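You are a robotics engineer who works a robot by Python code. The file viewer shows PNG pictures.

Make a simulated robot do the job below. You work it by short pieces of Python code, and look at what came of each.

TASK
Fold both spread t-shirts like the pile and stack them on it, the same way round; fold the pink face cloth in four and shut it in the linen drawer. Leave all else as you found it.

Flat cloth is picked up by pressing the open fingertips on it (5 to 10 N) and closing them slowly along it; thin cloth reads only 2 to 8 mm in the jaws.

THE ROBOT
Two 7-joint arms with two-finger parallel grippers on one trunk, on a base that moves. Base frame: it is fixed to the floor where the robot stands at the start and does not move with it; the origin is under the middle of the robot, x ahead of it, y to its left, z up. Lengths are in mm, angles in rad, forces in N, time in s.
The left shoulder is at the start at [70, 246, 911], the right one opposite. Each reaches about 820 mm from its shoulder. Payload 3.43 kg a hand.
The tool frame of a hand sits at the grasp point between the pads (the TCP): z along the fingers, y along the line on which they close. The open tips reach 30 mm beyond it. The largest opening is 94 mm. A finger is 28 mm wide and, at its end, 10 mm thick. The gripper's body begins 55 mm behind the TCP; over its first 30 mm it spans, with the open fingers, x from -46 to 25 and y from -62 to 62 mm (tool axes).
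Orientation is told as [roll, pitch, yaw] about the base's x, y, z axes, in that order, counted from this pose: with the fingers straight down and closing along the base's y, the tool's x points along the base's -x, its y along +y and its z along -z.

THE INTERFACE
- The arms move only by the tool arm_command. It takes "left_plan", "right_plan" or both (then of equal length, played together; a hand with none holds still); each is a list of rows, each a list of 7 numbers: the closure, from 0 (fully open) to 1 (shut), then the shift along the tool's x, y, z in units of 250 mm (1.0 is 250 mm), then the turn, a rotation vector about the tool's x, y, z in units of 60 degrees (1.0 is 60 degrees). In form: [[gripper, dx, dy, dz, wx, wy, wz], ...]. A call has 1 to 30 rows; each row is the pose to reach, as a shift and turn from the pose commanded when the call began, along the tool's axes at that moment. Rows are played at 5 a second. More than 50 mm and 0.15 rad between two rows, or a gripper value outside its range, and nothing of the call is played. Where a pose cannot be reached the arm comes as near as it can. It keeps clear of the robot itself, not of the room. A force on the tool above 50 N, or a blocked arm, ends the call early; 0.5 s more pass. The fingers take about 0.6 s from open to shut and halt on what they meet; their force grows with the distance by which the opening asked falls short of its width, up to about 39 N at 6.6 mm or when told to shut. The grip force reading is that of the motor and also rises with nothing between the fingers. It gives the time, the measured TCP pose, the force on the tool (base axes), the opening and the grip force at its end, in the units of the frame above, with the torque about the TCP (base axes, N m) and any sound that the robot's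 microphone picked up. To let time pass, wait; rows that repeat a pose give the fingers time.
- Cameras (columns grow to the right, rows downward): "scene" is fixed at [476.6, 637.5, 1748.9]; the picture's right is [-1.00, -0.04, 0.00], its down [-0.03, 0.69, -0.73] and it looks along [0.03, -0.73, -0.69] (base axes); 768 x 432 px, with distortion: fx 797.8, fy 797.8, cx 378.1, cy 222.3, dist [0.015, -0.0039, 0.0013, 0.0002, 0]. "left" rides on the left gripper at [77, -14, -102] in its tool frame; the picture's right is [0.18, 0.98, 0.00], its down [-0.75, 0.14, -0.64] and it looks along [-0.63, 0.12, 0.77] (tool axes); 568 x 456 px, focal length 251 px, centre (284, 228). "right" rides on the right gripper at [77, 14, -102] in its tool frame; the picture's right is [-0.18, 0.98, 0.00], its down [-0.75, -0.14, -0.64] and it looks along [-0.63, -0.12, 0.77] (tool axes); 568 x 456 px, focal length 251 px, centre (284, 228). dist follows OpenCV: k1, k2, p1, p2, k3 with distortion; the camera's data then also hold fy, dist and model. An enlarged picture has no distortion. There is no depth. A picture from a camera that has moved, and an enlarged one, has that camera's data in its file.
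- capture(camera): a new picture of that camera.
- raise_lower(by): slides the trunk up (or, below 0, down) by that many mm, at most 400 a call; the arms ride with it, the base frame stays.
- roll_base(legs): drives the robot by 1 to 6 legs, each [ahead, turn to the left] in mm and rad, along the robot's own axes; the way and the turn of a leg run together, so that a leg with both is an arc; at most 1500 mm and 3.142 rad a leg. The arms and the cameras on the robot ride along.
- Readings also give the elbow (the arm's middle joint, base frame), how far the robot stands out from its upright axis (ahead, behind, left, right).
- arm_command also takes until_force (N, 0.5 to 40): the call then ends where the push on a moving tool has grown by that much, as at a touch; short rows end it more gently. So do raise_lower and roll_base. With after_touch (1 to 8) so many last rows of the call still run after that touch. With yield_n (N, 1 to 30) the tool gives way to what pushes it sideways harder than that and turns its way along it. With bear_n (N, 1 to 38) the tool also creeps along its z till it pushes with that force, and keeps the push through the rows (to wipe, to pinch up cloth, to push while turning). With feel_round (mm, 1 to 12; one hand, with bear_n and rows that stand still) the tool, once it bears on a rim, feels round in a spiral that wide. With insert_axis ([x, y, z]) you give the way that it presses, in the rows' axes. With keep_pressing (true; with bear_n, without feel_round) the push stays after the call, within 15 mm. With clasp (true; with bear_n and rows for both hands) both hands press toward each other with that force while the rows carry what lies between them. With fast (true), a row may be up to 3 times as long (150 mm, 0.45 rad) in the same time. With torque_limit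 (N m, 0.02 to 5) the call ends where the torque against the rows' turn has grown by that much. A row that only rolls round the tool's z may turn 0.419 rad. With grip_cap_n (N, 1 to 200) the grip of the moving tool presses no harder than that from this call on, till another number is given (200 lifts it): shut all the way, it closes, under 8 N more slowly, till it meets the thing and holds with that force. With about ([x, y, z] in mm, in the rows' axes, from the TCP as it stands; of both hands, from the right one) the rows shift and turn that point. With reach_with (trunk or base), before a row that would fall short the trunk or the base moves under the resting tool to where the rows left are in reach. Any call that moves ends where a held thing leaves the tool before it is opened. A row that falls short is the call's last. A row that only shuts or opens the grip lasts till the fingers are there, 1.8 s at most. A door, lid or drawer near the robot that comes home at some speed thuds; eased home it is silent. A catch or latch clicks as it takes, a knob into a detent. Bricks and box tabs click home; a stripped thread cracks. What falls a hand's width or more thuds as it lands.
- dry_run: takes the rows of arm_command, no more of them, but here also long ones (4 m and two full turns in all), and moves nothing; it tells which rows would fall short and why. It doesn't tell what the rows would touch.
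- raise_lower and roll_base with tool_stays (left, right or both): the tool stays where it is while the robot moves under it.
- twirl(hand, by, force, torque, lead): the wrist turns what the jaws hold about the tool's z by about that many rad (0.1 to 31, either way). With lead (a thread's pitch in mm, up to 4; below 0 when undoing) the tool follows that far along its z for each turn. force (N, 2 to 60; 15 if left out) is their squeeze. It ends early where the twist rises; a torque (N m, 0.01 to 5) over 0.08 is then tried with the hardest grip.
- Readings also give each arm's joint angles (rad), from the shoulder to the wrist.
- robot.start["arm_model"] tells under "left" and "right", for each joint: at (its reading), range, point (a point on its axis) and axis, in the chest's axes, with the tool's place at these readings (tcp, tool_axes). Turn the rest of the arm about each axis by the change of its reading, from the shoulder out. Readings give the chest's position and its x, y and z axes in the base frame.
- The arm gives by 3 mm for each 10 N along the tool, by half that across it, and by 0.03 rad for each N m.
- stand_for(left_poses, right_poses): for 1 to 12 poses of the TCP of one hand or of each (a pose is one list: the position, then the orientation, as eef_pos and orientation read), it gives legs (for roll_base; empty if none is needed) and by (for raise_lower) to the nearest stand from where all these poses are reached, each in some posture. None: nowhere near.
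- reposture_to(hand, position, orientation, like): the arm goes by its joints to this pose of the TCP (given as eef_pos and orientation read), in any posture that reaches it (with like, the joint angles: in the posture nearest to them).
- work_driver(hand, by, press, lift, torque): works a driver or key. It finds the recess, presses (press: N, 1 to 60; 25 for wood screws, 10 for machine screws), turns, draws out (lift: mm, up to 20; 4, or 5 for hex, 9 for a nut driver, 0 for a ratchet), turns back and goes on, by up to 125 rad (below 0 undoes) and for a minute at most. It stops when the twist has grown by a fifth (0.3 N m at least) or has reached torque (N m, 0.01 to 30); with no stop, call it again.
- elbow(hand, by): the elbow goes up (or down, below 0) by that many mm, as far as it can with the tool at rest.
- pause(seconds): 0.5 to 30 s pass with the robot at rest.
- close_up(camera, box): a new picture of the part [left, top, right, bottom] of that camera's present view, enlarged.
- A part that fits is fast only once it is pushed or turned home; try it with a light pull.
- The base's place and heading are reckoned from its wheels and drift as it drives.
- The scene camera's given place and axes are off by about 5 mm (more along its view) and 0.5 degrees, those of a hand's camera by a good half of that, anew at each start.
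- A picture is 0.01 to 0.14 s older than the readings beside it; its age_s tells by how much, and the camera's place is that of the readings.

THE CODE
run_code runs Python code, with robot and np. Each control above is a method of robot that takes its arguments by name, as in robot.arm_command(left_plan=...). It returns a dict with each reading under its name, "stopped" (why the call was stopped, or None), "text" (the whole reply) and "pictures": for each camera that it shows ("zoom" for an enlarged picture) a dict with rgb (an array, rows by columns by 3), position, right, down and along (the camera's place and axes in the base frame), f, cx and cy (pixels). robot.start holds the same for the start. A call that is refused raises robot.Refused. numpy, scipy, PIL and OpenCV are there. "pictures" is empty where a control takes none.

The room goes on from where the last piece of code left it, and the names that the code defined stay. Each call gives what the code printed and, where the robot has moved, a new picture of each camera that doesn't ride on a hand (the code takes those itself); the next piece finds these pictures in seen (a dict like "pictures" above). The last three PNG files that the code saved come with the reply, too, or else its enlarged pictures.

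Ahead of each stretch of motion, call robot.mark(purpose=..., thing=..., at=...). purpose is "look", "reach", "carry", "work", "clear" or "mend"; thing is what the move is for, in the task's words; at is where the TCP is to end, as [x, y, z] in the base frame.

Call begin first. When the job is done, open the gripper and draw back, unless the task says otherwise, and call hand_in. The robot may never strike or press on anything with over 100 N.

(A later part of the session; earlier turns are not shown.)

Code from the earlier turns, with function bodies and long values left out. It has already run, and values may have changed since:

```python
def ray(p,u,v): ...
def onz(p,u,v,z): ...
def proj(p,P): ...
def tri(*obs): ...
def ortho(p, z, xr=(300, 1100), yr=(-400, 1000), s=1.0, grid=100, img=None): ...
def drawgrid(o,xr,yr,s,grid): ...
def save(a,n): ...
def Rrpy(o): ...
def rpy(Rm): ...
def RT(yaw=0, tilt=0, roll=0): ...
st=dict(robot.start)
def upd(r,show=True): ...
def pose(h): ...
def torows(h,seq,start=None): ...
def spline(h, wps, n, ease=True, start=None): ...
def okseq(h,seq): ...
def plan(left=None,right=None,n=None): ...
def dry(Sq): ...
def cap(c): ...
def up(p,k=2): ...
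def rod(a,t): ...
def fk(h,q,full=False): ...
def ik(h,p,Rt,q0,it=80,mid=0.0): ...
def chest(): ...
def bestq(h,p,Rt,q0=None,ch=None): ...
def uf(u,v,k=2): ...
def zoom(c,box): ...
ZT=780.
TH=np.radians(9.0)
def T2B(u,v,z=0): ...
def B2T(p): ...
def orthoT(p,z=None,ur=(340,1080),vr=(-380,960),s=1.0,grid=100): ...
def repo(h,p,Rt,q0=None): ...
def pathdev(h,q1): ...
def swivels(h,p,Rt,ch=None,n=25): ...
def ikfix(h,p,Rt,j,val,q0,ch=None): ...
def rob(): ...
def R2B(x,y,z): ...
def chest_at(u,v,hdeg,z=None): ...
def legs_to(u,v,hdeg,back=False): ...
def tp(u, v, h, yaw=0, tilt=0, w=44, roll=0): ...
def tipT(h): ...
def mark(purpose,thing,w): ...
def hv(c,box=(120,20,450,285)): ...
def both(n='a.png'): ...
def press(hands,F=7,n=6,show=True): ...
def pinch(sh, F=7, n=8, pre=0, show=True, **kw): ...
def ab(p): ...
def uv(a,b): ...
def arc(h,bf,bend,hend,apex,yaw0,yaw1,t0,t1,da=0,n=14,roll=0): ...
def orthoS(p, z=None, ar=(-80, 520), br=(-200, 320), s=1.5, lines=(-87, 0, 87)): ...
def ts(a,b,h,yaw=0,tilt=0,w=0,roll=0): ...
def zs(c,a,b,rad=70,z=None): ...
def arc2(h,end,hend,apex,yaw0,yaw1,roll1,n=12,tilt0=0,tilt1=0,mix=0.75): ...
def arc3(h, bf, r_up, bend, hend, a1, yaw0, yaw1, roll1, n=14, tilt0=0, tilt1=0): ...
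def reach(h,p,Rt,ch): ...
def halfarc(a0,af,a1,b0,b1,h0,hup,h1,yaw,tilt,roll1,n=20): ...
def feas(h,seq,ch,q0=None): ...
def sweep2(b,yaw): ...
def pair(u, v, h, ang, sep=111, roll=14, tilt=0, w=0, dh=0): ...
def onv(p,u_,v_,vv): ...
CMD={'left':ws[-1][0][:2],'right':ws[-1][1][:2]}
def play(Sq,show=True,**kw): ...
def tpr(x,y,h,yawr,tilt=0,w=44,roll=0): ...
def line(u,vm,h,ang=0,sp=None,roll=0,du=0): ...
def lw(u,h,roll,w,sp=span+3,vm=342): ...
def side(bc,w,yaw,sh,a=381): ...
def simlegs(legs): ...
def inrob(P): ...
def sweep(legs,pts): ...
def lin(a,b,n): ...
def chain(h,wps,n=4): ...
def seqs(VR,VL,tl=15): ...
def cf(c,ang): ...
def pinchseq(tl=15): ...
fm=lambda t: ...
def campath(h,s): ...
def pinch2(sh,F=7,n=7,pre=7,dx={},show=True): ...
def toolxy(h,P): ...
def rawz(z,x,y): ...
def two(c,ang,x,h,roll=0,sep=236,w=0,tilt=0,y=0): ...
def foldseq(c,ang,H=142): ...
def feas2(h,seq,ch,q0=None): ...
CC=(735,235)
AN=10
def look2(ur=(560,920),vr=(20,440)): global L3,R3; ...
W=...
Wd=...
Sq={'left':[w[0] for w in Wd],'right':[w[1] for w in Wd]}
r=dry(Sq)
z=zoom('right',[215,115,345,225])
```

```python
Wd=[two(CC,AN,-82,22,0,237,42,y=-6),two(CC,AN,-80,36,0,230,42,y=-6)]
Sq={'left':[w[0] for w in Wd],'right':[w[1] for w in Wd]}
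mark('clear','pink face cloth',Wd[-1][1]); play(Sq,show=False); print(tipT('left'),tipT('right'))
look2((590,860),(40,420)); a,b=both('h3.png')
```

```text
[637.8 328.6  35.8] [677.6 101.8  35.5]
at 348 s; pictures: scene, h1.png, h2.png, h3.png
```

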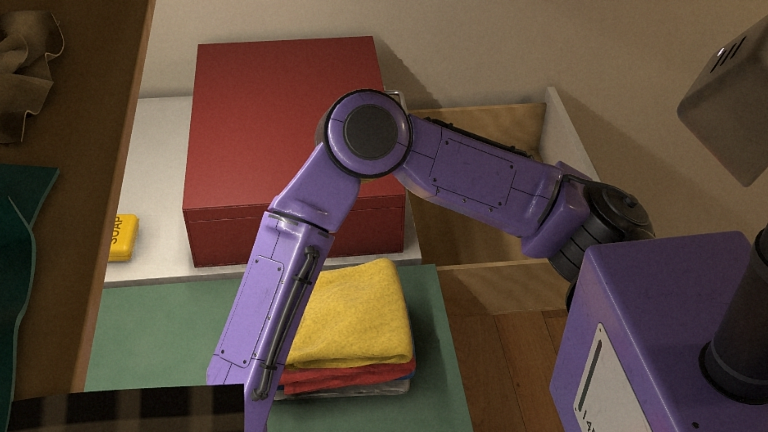

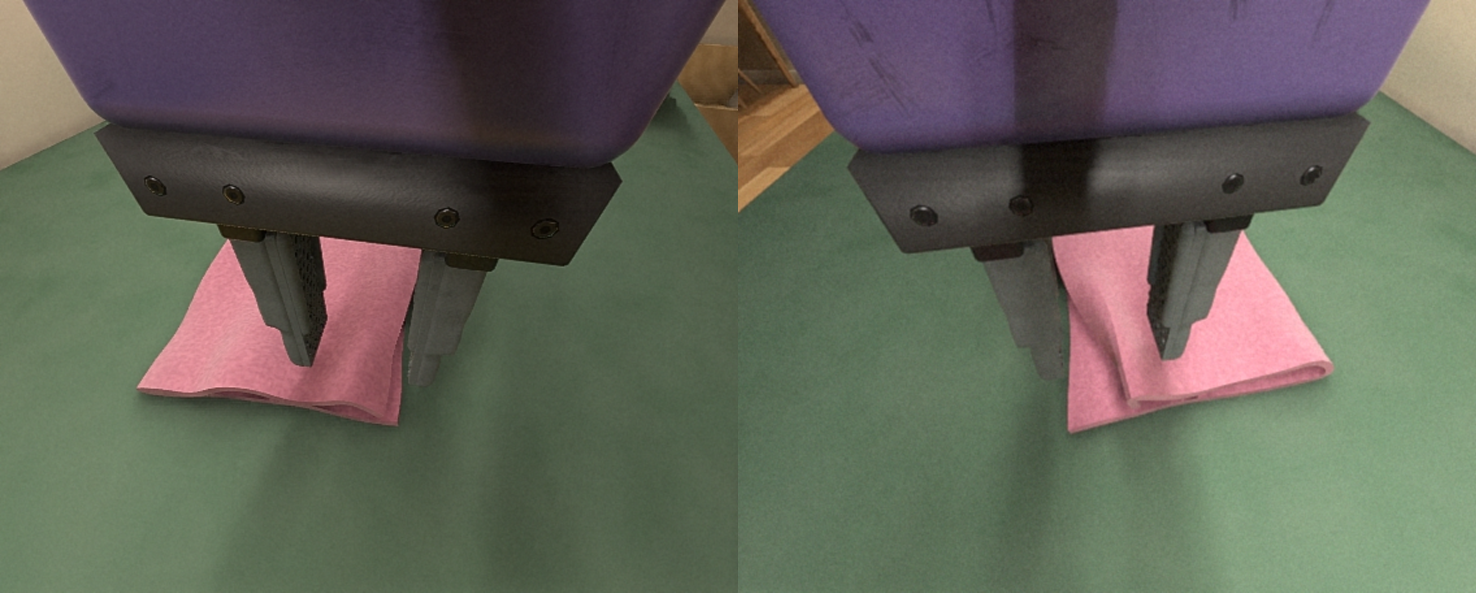

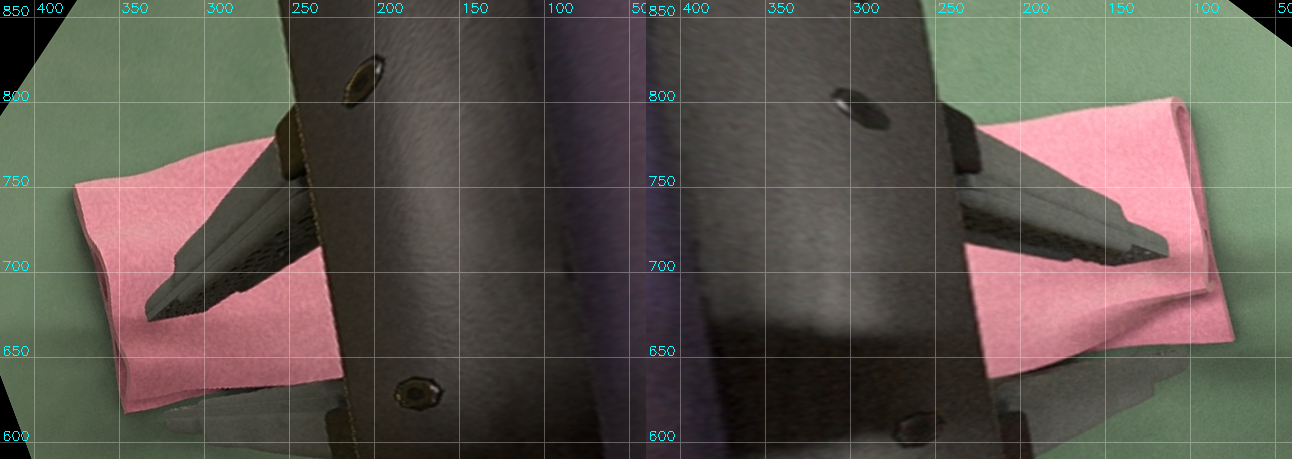

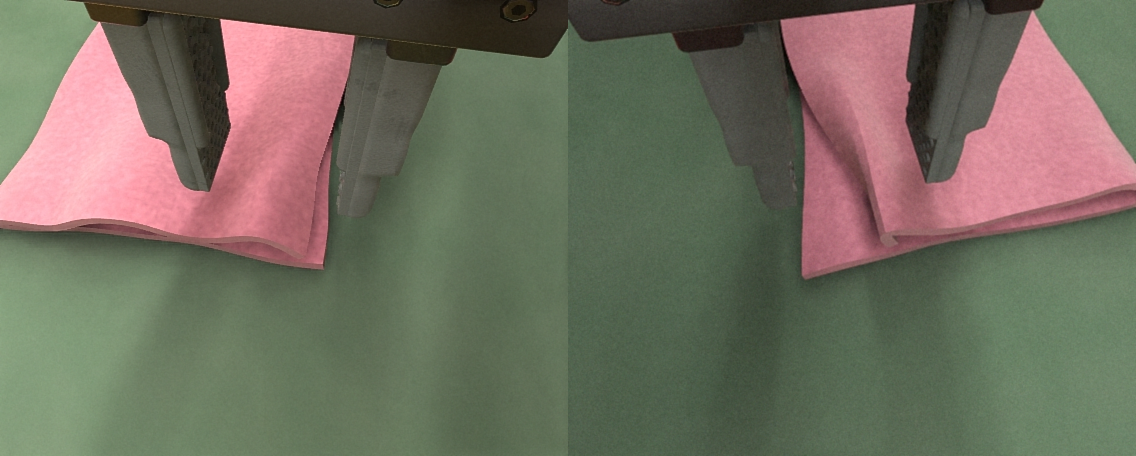

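```python
F_=cf(CC,AN)
def cp(x,y,h,yaw,tilt=0,w=0,roll=0): return tp(*F_(x,y),h,AN+yaw,tilt,w,roll)
def cxy(P):
    d=np.array(P[:2])-np.array(CC); c,s=np.cos(np.radians(AN)),np.sin(np.radians(AN)); return np.array([c*d[0]+s*d[1],-s*d[0]+c*d[1]]).round(1)
Lw=[cp(-72,107,22,-90,0,40),cp(-70,106,7.5,-90,0,40)]
Rw=[cp(-84,-70,40,40,0,20,10),cp(-87,-28,24,3,0,0,19),cp(-87,-28,10,0,0,0,20)]
Sq=plan(left=Lw,right=Rw,n=15)
r=dry(Sq); print(r['text'][:300])
if 'every row' in r['text']:
    mark('mend','pink face cloth',Rw[-1]); play(Sq); print(tipT('left'),tipT('right'))
    look2((590,860),(40,420)); a,b=both('h3.png')
```

```text
dry 15 : every row is in reach
every row is in reach
t 351.9 stopped: None
  left [588.2, 425.1, 818.3] [  0.   0. -71.] F [0.0, 0.4, 2.0] w 38.8 gf 0.7 el [374.0, 655.0, 1127.0]
  right [619.1, 282.8, 821.8] [19.9  0.1 18.9] F [0.9, 0.1, 0.8] w 0.0 gf 30.8 el [523.0, 12.0, 1235.0]
  > left joints allow a turn about the tool's z of: [3.142, -4.014]
  > right joints allow a turn about the tool's z of: [3.142, -4.363]
[647.5 327.9   8.3] [653.9 192.5  13.6]
at 352 s; pictures: scene, h1.png, h2.png, h3.png
```

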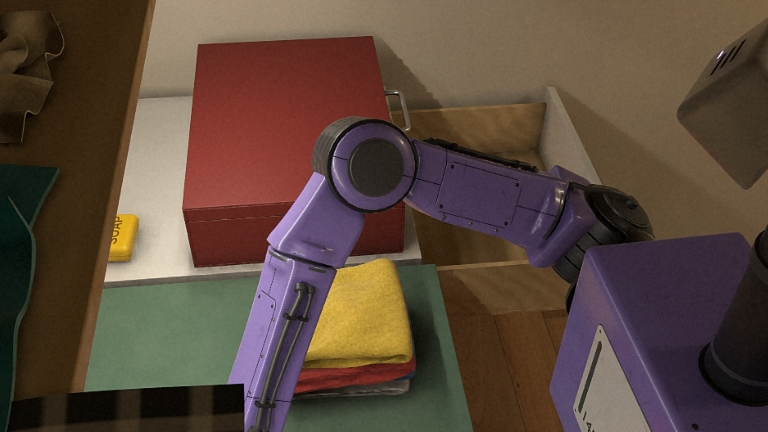

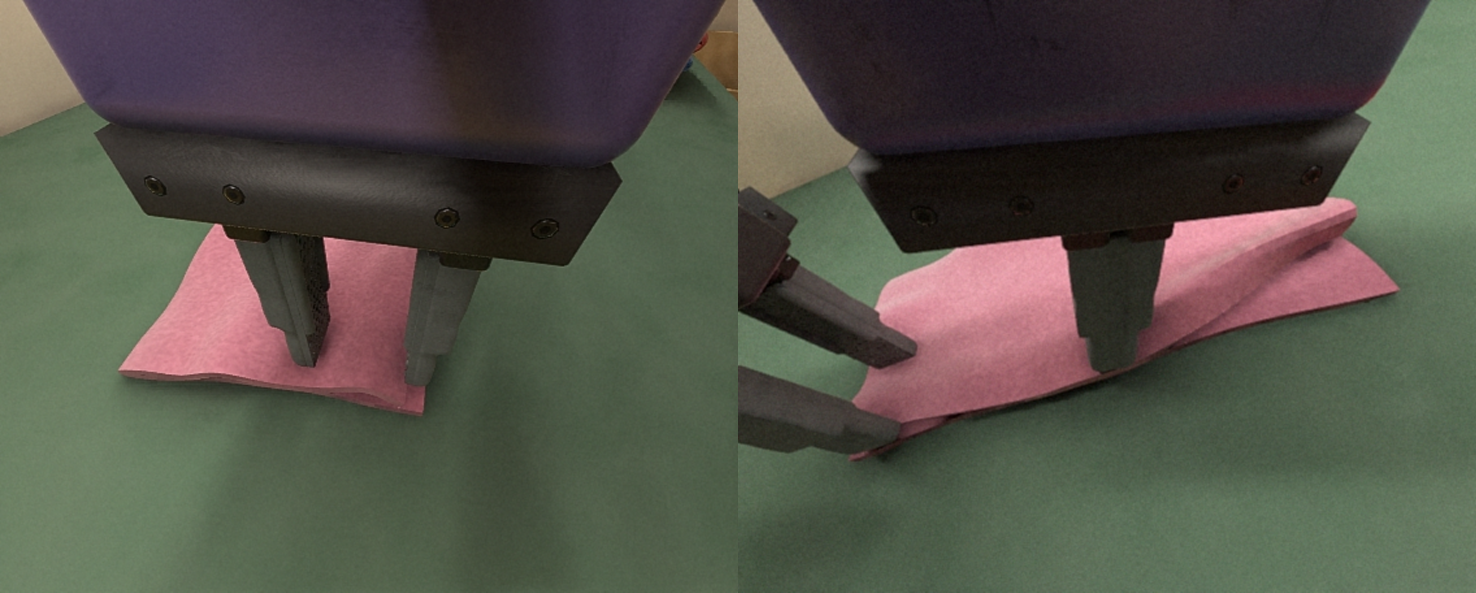

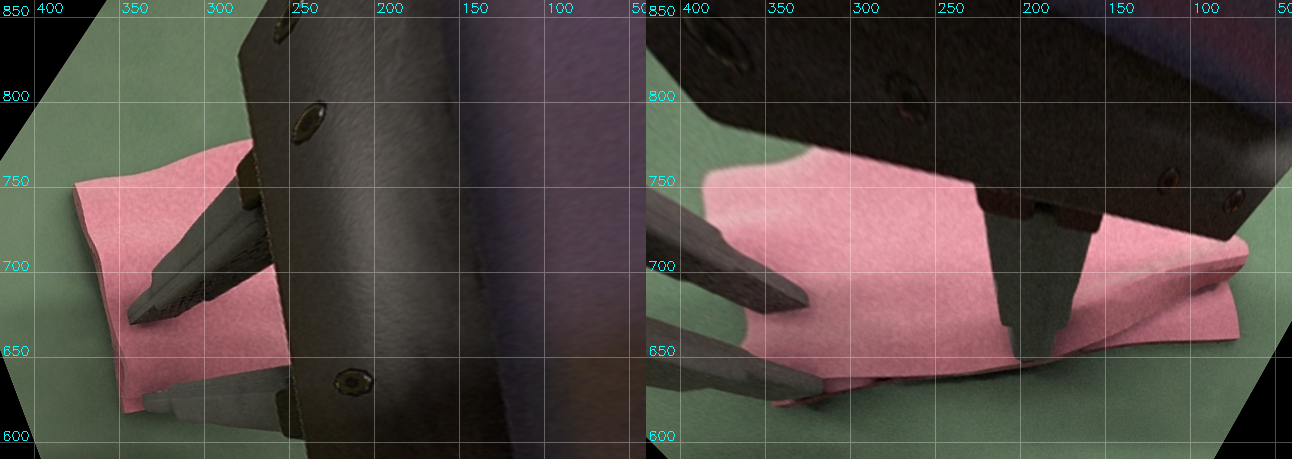

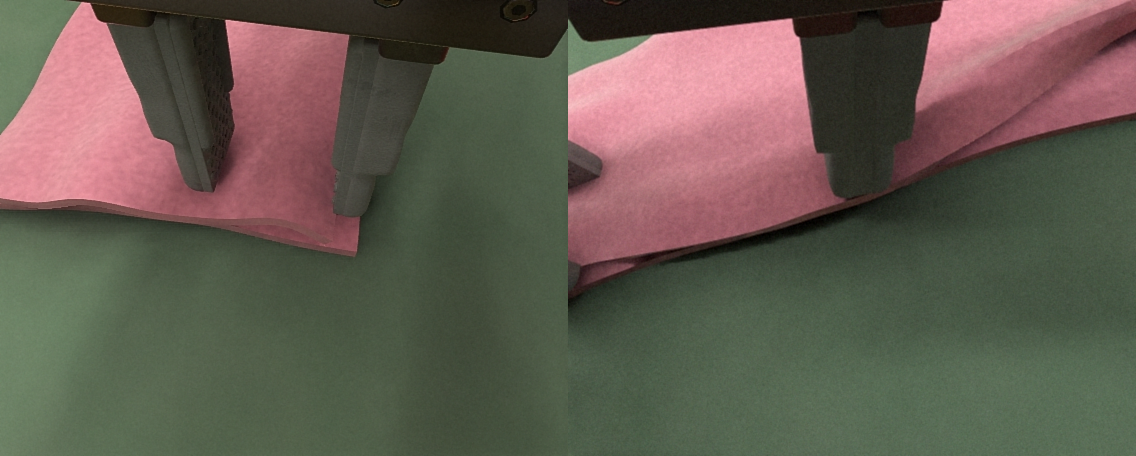

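```python
Sq={'right':[cp(-82,-34,9.5,0,0,0,20)]+[cp(-81,y,9,0,0,0,20) for y in (-46,-58,-70,-82)]}
mark('mend','pink face cloth',Sq['right'][-1]); play(Sq); print(tipT('left'),tipT('right'))
look2((590,860),(40,420)); a,b=both('h3.png')
```

```text
t 353.4 stopped: None
  left [588.1, 425.2, 818.2] [  0.   0. -71.] F [0.3, -0.5, 2.3] w 38.8 gf 0.7 el [374.0, 654.0, 1128.0]
  right [642.1, 233.6, 820.7] [20.   0.1 19. ] F [0.9, 0.8, 1.7] w 0.0 gf 30.0 el [528.0, -30.0, 1230.0]
  > right joints allow a turn about the tool's z of: [3.316, -4.189]
[647.4 328.    8.2] [668.9 140.4  12.5]
at 353 s; pictures: scene, h1.png, h2.png, h3.png
```

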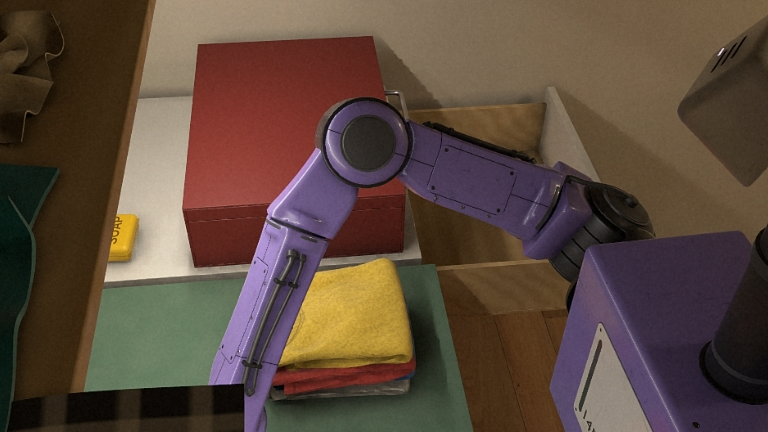

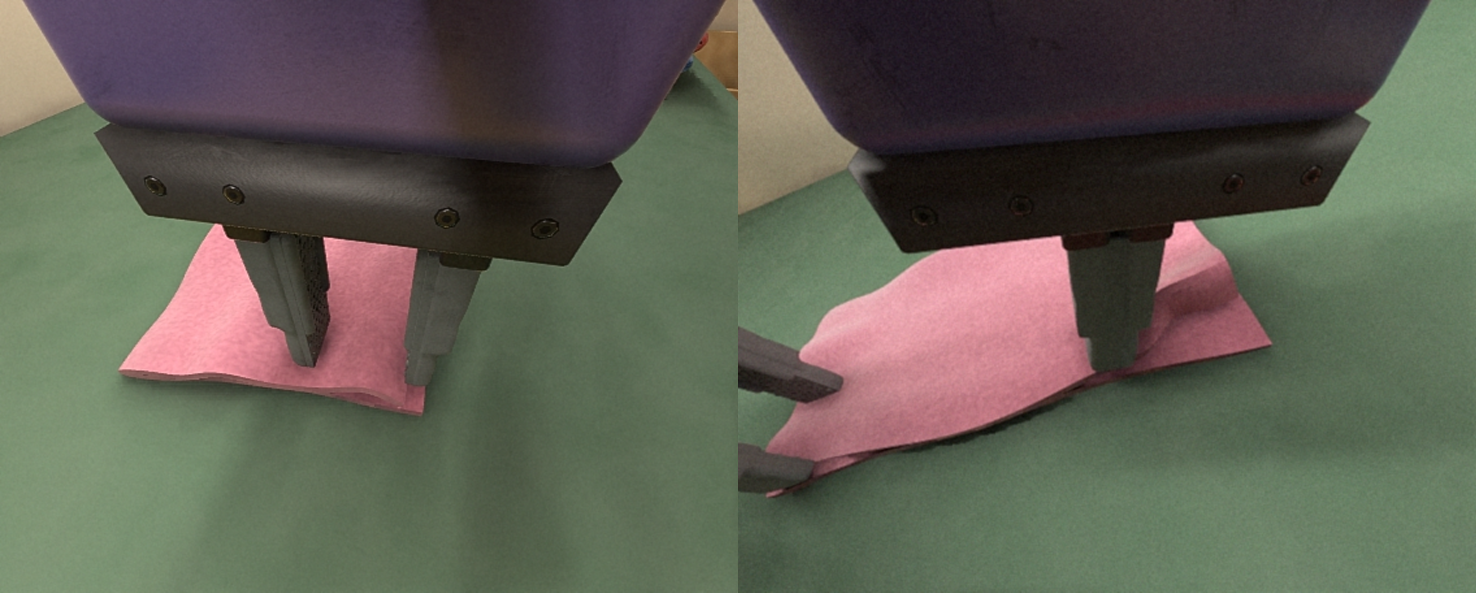

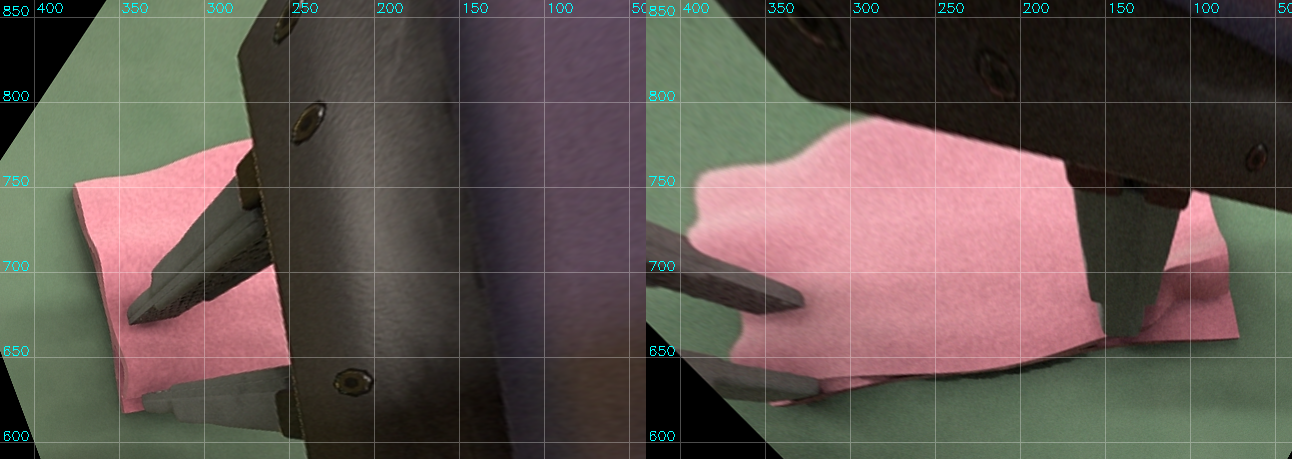

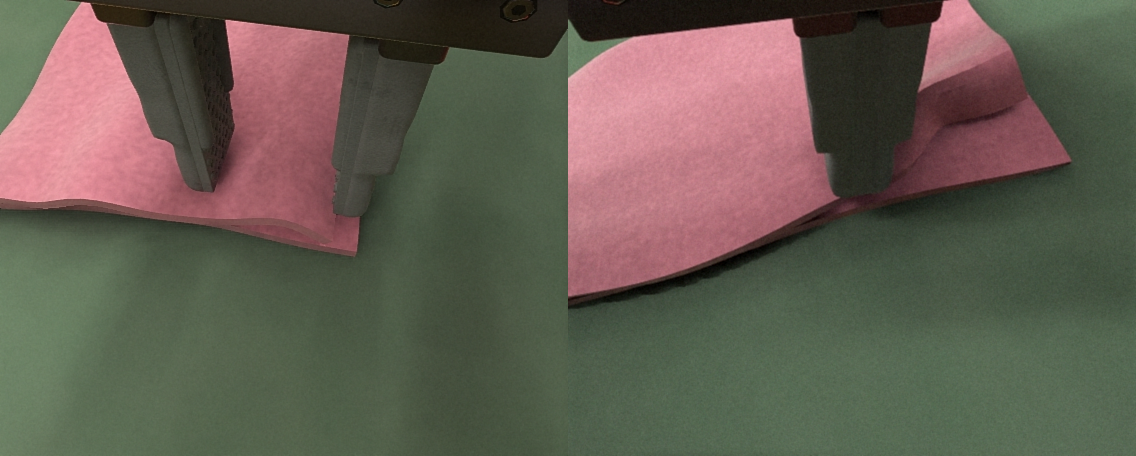

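```python
Sq={'right':[cp(-83,-90,9,0,0,0,20),cp(-85,-99,9,0,0,0,20),cp(-86,-108,9,0,0,0,20)]}
mark('mend','pink face cloth',Sq['right'][-1]); play(Sq); print(tipT('left'),tipT('right'))
z=hv('right'); save(z['rgb'][::-1,::-1],'h1.png')
```

```text
t 354.6 stopped: None
  left [588.1, 425.2, 818.3] [  0.   -0.1 -71. ] F [0.5, -0.6, 2.2] w 38.6 gf 0.3 el [374.0, 654.0, 1128.0]
  right [646.9, 207.1, 821.0] [20.1 -0.1 19. ] F [1.8, 2.2, 2.9] w 0.0 gf 30.3 el [525.0, -51.0, 1232.0]
  > right joints allow a turn about the tool's z of: [3.316, -4.189]
[647.4 327.9   8.3] [669.6 113.5  12.8]
at 355 s; pictures: scene, h1.png
```

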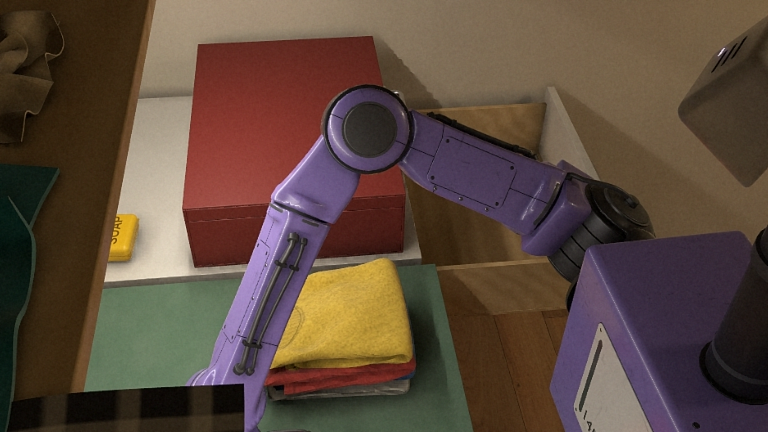

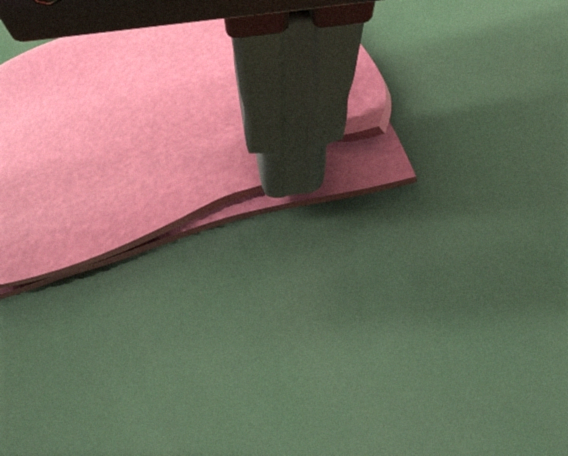

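```python
Sq={'right':[cp(-90,-113,9.5,0,0,0,20),cp(-96,-117,9.5,0,0,0,20),cp(-101,-120,9.5,0,0,0,20)]}
mark('mend','pink face cloth',Sq['right'][-1]); play(Sq); print(tipT('left'),tipT('right'))
z=hv('right'); save(z['rgb'][::-1,::-1],'h1.png')
```

```text
t 355.5 stopped: None
  left [588.2, 425.1, 818.3] [  0.   0. -71.] F [0.4, 0.1, 1.9] w 38.6 gf 0.3 el [374.0, 654.0, 1128.0]
  right [636.6, 191.1, 820.8] [20.1  0.  19. ] F [1.3, -0.6, 1.1] w 0.0 gf 30.3 el [521.0, -62.0, 1238.0]
  > right joints allow a turn about the tool's z of: [3.491, -4.014]
[647.5 327.9   8.3] [656.9  99.3  12.6]
at 356 s; pictures: scene, h1.png
```

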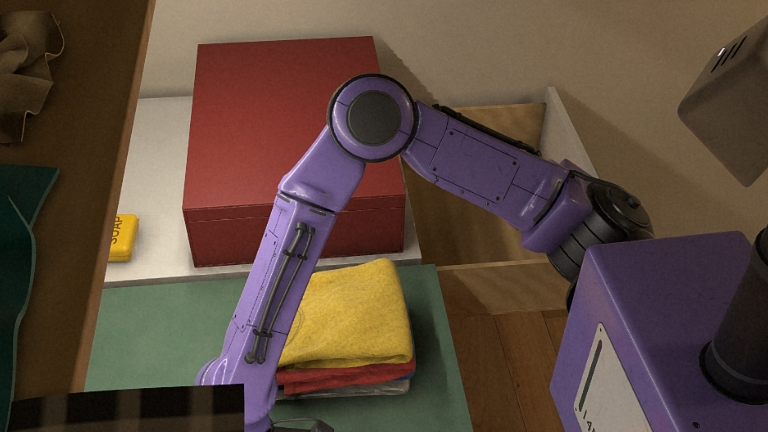

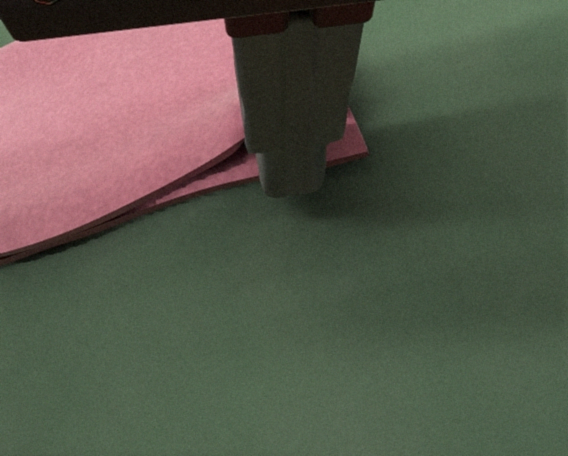

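```python
Sq=plan(right=[cp(-103,-122,30,0,0,15,15),cp(-82,-122,42,0,0,48,8)],n=5)
mark('reach','pink face cloth',Sq['right'][-1]); play(Sq); print(tipT('left'),tipT('right'))
look2((590,860),(40,420)); a,b=both('h3.png')
```

```text
t 357.0 stopped: None
  left [588.2, 425.1, 818.3] [  0.    0.  -71.1] F [0.2, 0.2, 2.3] w 38.6 gf 0.0 el [374.0, 654.0, 1128.0]
  right [653.0, 200.7, 856.7] [ 8.1 -0.1 19. ] F [0.3, -0.2, 0.6] w 47.9 gf 0.0 el [502.0, -7.0, 1278.0]
  > right joints allow a turn about the tool's z of: [2.618, -4.363]
[647.5 327.9   8.3] [675.7 100.2  47. ]
at 357 s; pictures: scene, h1.png, h2.png, h3.png
```

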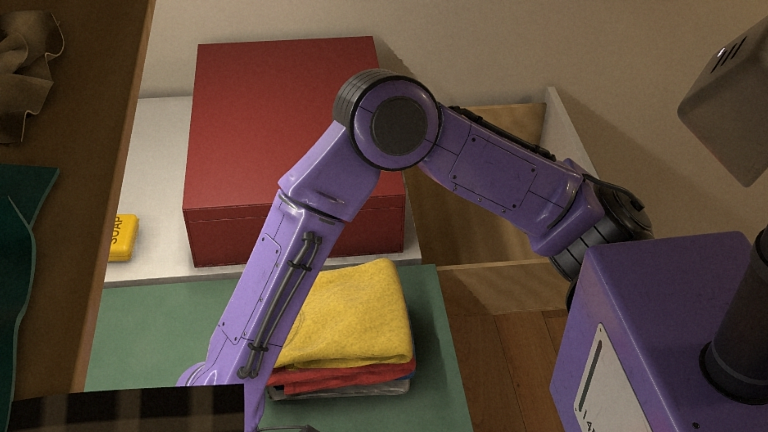

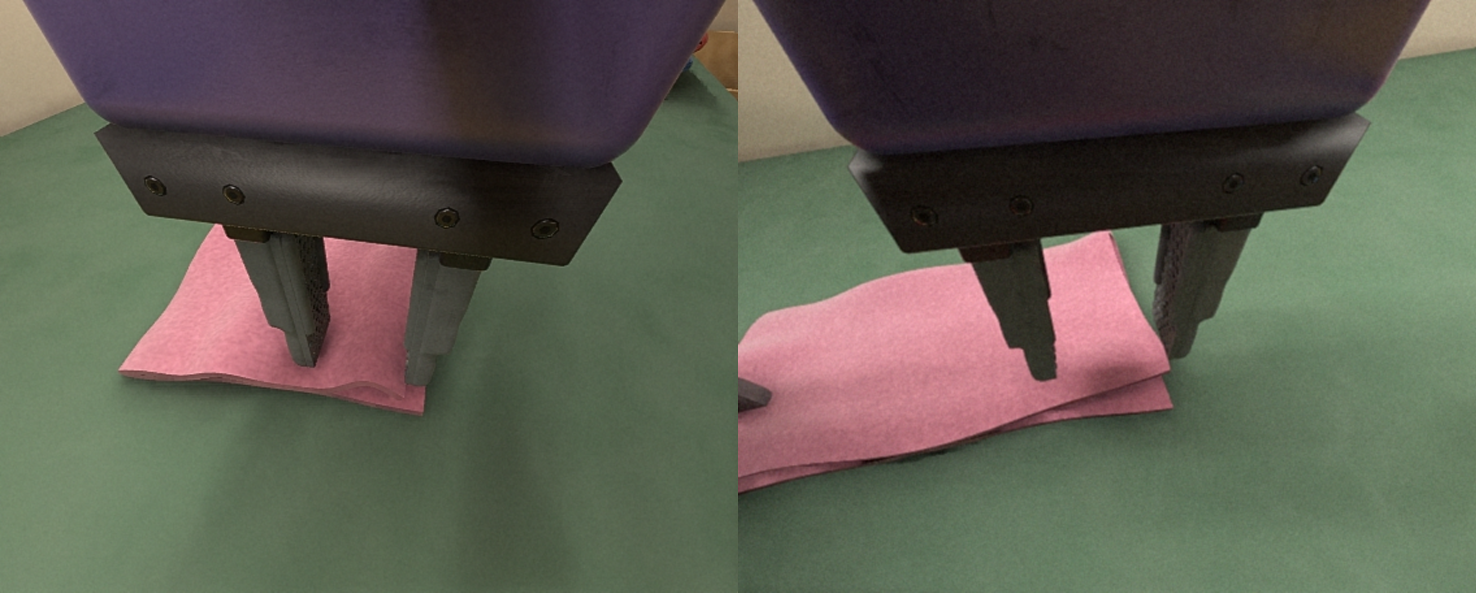

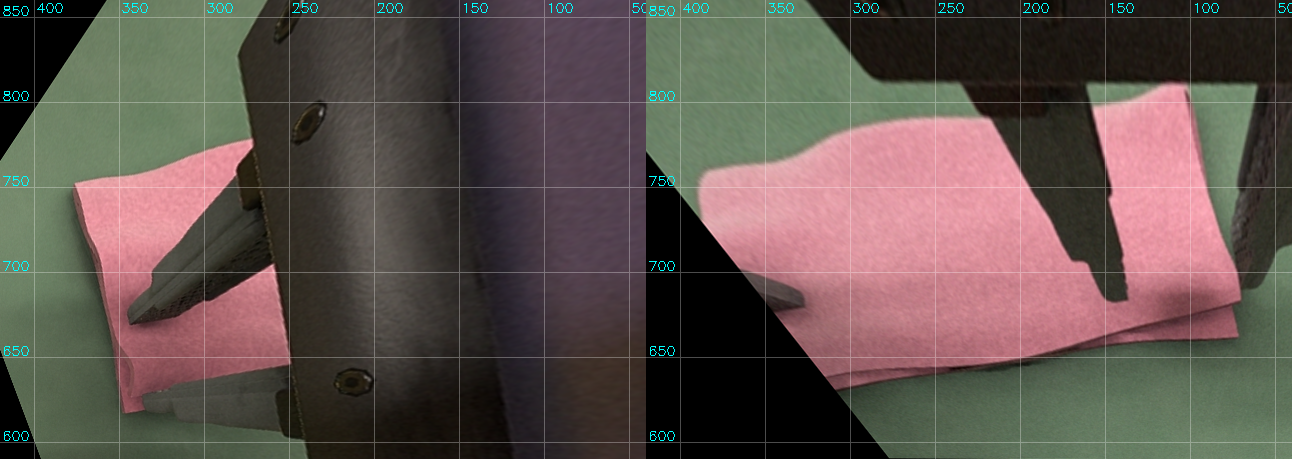

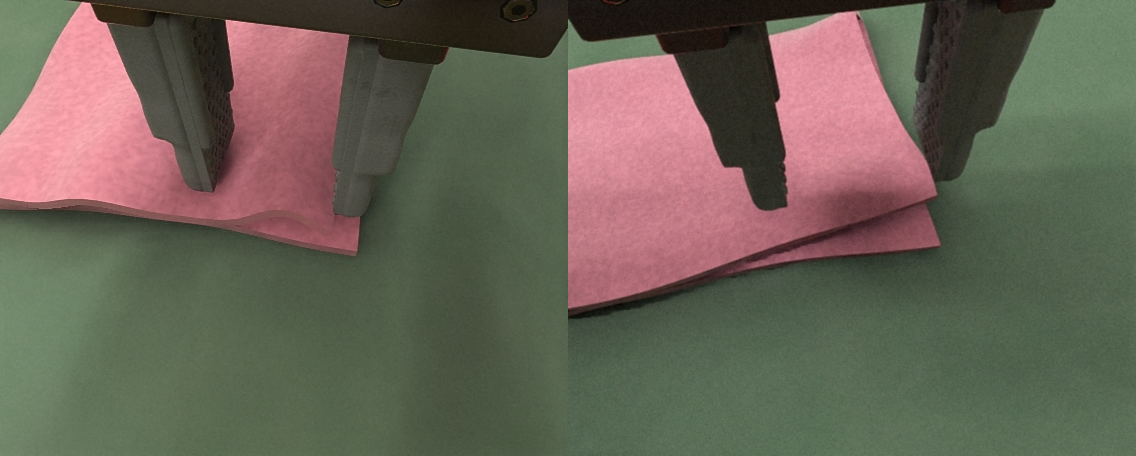

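```python
for x,y in [(940-568,245),(936-568,195),(858-568,14),(878-568,72)]:
    print(cxy(B2T(onz(b,*rawz(b,x,y),ZT+5))),cxy(B2T(onz(b,*rawz(b,x,y),ZT+12))))
Lw=[cp(-55,95,40,-100,2,44,0),cp(15,0,55,-150,6,48,-4),cp(24,-100,40,-178,8,50,-8),cp(22,-119,22,-180,8,50,-8)]
Rw=[cp(-76,-122,36,0,6,50,8),cp(-72,-122,22,0,8,50,8)]
Sq=plan(left=Lw,right=Rw,n=17)
r=dry(Sq); print(r['text'][:600])
```

```text
[-100.4 -147.8] [-102.8 -147. ]
[ -79.6 -152.8] [ -82.8 -151.7]
[  46.7 -143.5] [  38.4 -142.8]
[  -3.4 -144.7] [  -9.7 -143.9]
dry 17 : left hand would fall short: row 14, 15, 16, 17 (row 14: the arm is stretched; short by 19.0 mm and 0.087 rad; no clear posture reaches the last pose from here; it does with the base 200.0 mm ahead and 0.0 to the left and the trunk moved by -300.0; with reach_with the robot looks for a place from which the rows are in reach)
left hand would fall short: row 14, 15, 16, 17 (row 14: the arm is stretched; short by 19.0 mm and 0.087 rad; no clear posture reaches the last pose from here; it does with the base 200.0 mm ahead and 0.0 to the left and the trunk moved by -300.0; with reach_with the robot looks for a place from which the rows are in reach)
at 357 s; pictures: scene
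```

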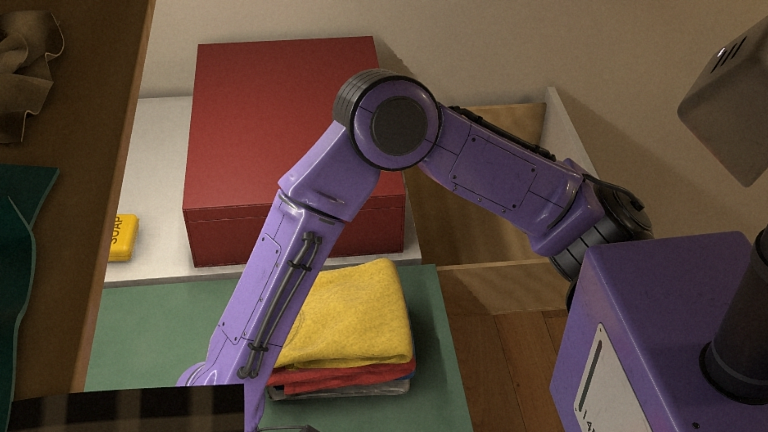

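```python
def f2(y,h,roll,w=0,xn=-72,xf=22,tl=8): return cp(xf,y,h,-180,tl,w,roll),cp(xn,y,h,0,tl,w,-roll)
Wf=[f2(-122,30,-8),f2(-122,0,-8),f2(-100,0,-8),f2(-45,80,0),f2(0,97,8),f2(78,55,20),f2(93,20,25),f2(150,20,25)]
Lq=[cp(15,0,55,-150,6,48,-4)]+[w[0] for w in Wf]; Rq=[w[1] for w in Wf]
for u,v,hd_ in [(250,185,3.3),(265,186,3.3),(265,183,0),(275,183,-2)]:
    ch=chest_at(u,v,hd_,1117)
    print(u,v,hd_); print(' L',feas2('left',chain('left',Lq,1),ch)); print(' R',feas2('right',chain('right',Rq,1),ch))
print(st['chest position'])
```

```text
250 185 3.3
 L 0/2:0.69 0/2:0.04 15/2:0.00 0/2:0.14 0/2:0.54 0/2:0.79 0/4:0.83 0/4:0.83 0/4:0.79
 R 0/4:0.40 0/4:0.43 0/2:0.41 0/2:0.42 0/2:0.37 0/2:0.09 0/2:0.02 104/2:0.00
265 186 3.3
 L 0/2:0.72 0/2:0.11 0/2:0.08 0/2:0.20 0/2:0.57 0/2:0.82 0/4:0.76 0/4:0.76 0/4:0.73
 R 0/4:0.35 0/4:0.38 0/2:0.36 0/2:0.41 0/2:0.36 0/2:0.09 0/2:0.02 96/2:0.00
265 183 0
 L 0/2:0.82 0/2:0.25 0/2:0.22 0/2:0.32 0/2:0.66 0/4:0.89 0/4:0.69 0/4:0.70 0/4:0.67
 R 0/4:0.40 0/2:0.39 0/2:0.37 0/2:0.40 0/2:0.34 0/2:0.04 18/2:0.00 156/2:0.00
275 183 -2
 L 0/4:0.86 0/2:0.34 0/2:0.31 0/2:0.40 0/2:0.73 0/4:0.80 0/4:0.61 0/4:0.62 0/4:0.60
 R 0/4:0.40 0/2:0.37 0/2:0.34 0/2:0.39 0/2:0.32 0/2:0.01 37/2:0.00 181/2:0.00
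[139.2, 206.9, 1117.1]
at 357 s; pictures: none, as the robot has not moved
```

```python
Sq=plan(left=[cp(-70,104,25,-92,0,44,0),cp(-68,80,55,-115,3,48,-2)],n=5)
mark('reach','pink face cloth',cp(22,-119,22,-180,8,50,-8)); play(Sq,show=False)
r=robot.roll_base(legs=[[98,0]],tool_stays='right'); upd(r); CMD.clear()
o,hd=rob(); print(B2T(o),np.degrees(hd-TH),cxy(tipT('left')),tipT('left')[2],cxy(tipT('right')),tipT('right')[2])
look2((590,860),(40,420))
```

```text
t 361.3 stopped: None
  left [697.7, 421.5, 866.8] [ -1.9  -2.9 -96. ] F [0.3, -0.4, -0.4] w 47.6 gf 0.0 el [479.0, 666.0, 1136.0]
  right [654.4, 200.5, 856.6] [ 8.1 -0.2 18.9] F [1.3, 0.2, -0.1] w 47.9 gf 0.1 el [564.0, 13.0, 1322.0]
[270.32616431 187.92534393   0.        ] 3.0321136977472873 [30.7 66.6] 56.9 [ -80.5 -123.1] 46.9
at 361 s; pictures: scene, h1.png, h2.png
```

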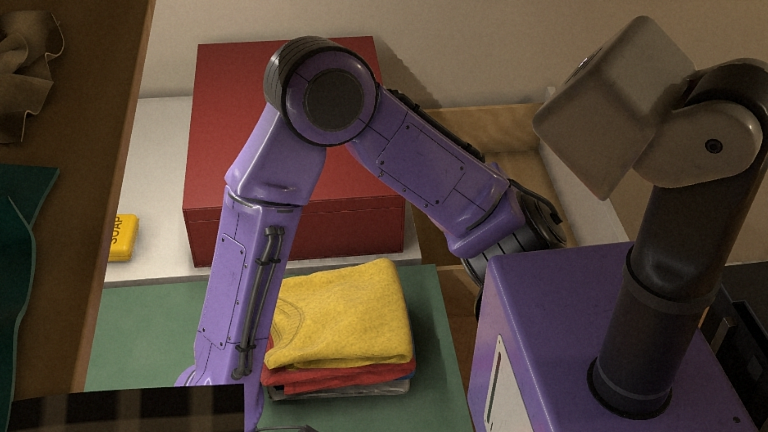

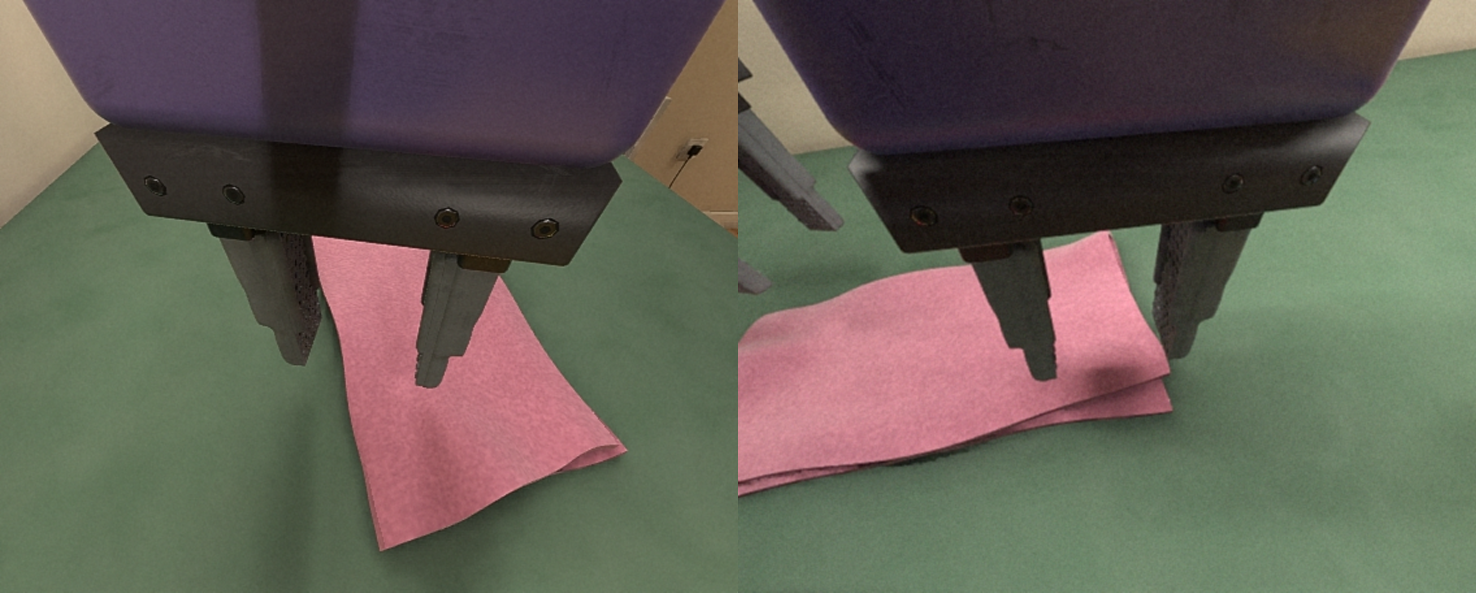

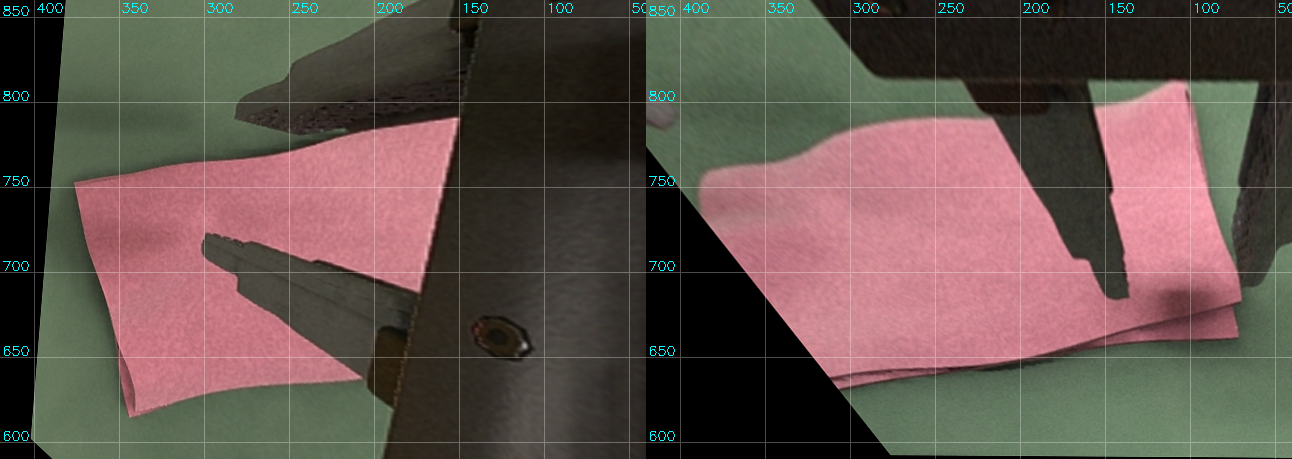

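```python
Lw=[cp(32,-20,52,-160,6,50,-5),cp(23,-105,38,-179,8,50,-8),cp(20,-121,18,-180,8,50,-8)]
Rw=[cp(-75,-124,36,0,6,50,8),cp(-70,-128,18,0,8,50,8)]
Sq=plan(left=Lw,right=Rw,n=13)
r=dry(Sq); print(r['text'][:600])
if 'every row' in r['text']:
    mark('reach','pink face cloth',Lw[-1]); play(Sq); print(cxy(tipT('left')),tipT('left')[2],cxy(tipT('right')),tipT('right')[2])
    look2((590,860),(40,420)); a,b=both('h3.png')
```

```text
dry 13 : every row is in reach
every row is in reach
t 364.5 stopped: None
  left [752.2, 236.5, 834.3] [  -8.    -8.2 -161.2] F [0.5, -0.5, -0.9] w 50.7 gf 0.1 el [539.0, 439.0, 1079.0]
  right [662.3, 197.7, 833.6] [ 8.  -7.8 18.9] F [0.4, -0.5, 0.6] w 47.9 gf 0.0 el [559.0, 45.0, 1322.0]
  > left joints allow a turn about the tool's z of: [1.745, -4.538]
  > right joints allow a turn about the tool's z of: [3.142, -4.538]
[  19.3 -120.9] 24.9 [ -70.  -128.3] 24.2
at 364 s; pictures: scene, h1.png, h2.png, h3.png
```

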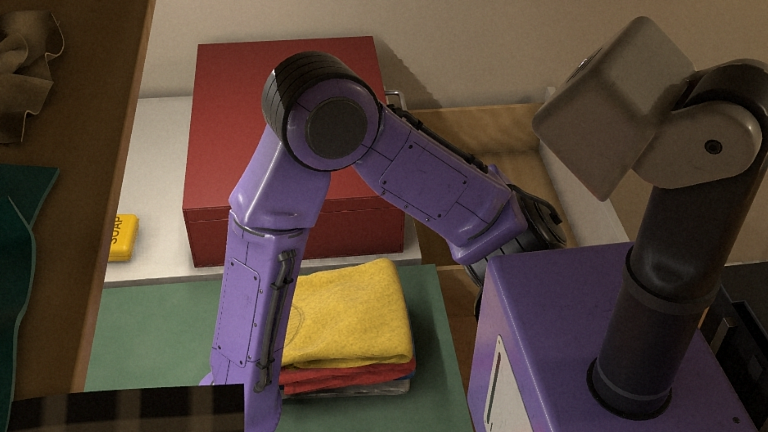

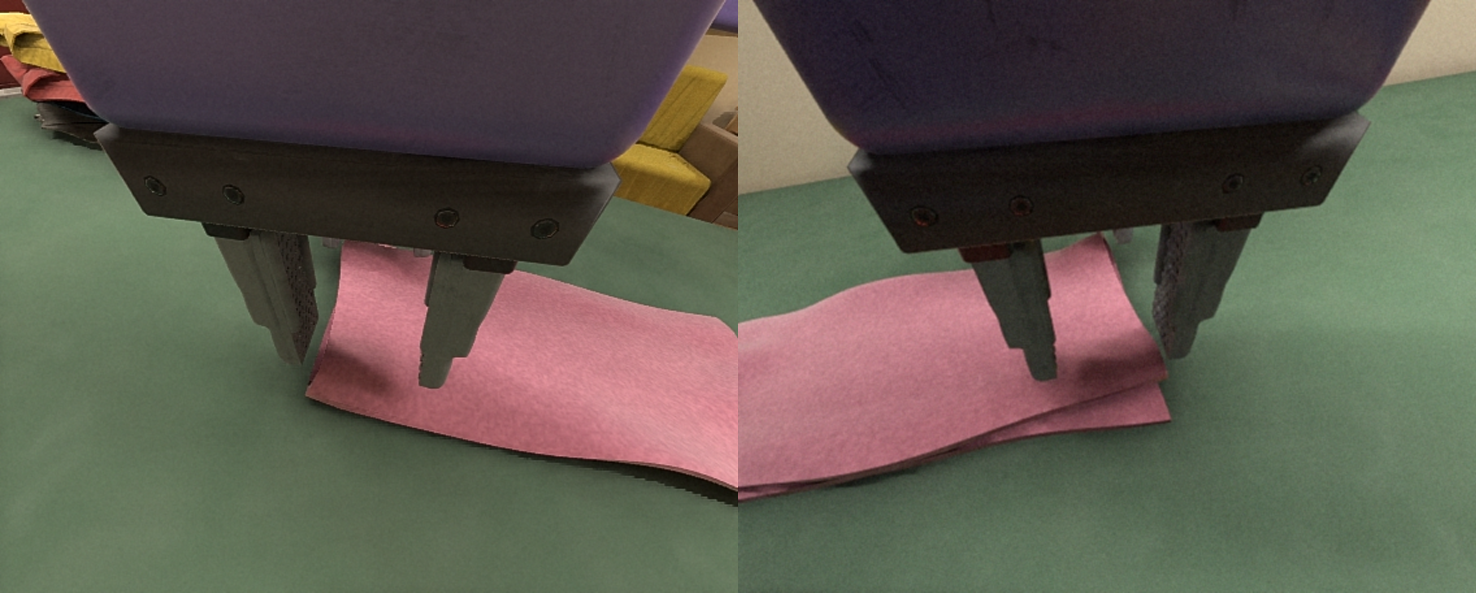

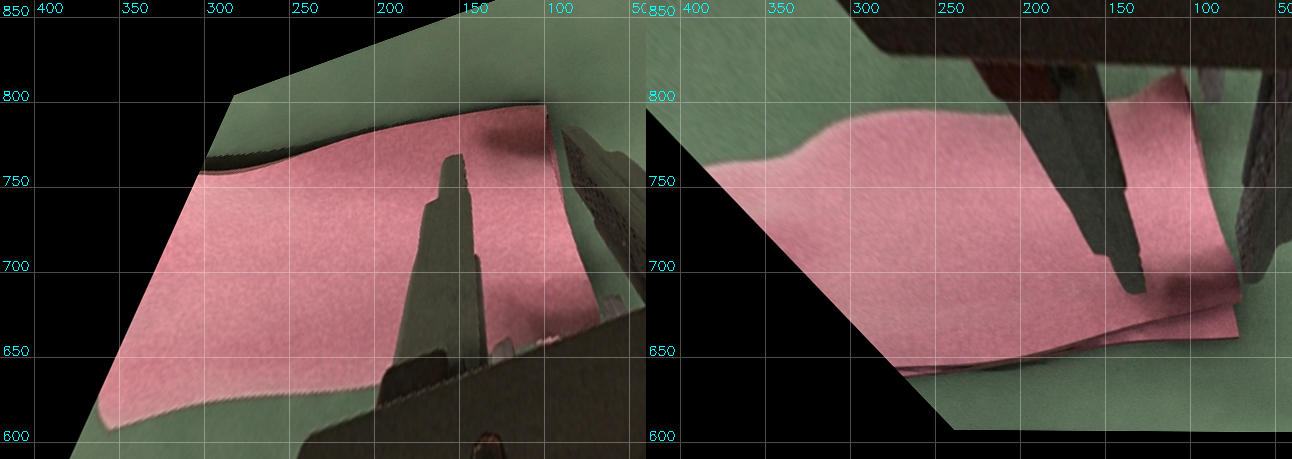

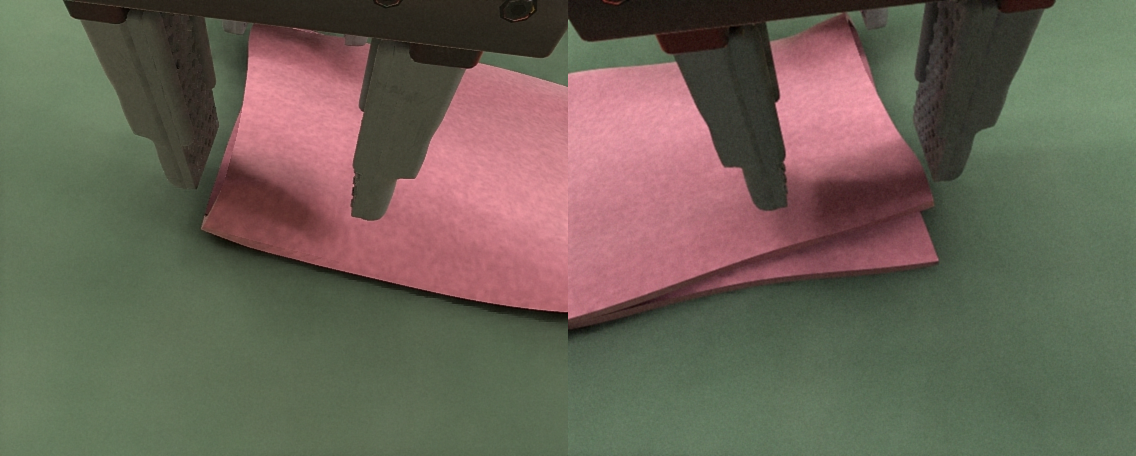

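```python
Sq={'left':[cp(19,-125,10,-180,8,50,-8),cp(18,-126,3,-180,8,50,-8)],'right':[cp(-69,-131,10,0,8,50,8),cp(-68,-132,3,0,8,50,8)]}
mark('work','pink face cloth',cp(18,-106,0,-180,8,0,-8)); play(Sq,show=False)
print(cxy(tipT('left')),tipT('left')[2],cxy(tipT('right')),tipT('right')[2],st['left_ft_force'],st['right_ft_force'])
a,b=both('h1.png')
if max(st['left_ft_force'][2],st['right_ft_force'][2])<4:
    r=pinch2({'left':-19,'right':19},F=8,n=9,pre=5)
    a,b=both('h2.png')
```

```text
[  18.8 -126. ] 9.8 [ -67.9 -131.3] 10.1 [0.4, -0.4, -0.1] [0.5, 0.2, 0.3]
t 368.7 stopped: None
  left [744.7, 246.8, 814.5] [  -7.6   -7.7 -161. ] F [0.1, -5.5, 6.7] w 9.5 gf 38.1 el [540.0, 458.0, 1074.0]
  right [659.7, 212.4, 817.7] [ 7.8 -8.3 19.2] F [2.6, -3.8, 7.3] w 7.7 gf 21.5 el [564.0, 69.0, 1310.0]
  > left joints allow a turn about the tool's z of: [1.745, -4.363]
  > right joints allow a turn about the tool's z of: [3.142, -4.538]
[array([769.5, 130.5,   5. ]), array([688.3, 111.3,   8.3])]
at 369 s; pictures: scene, h1.png, h2.png
```

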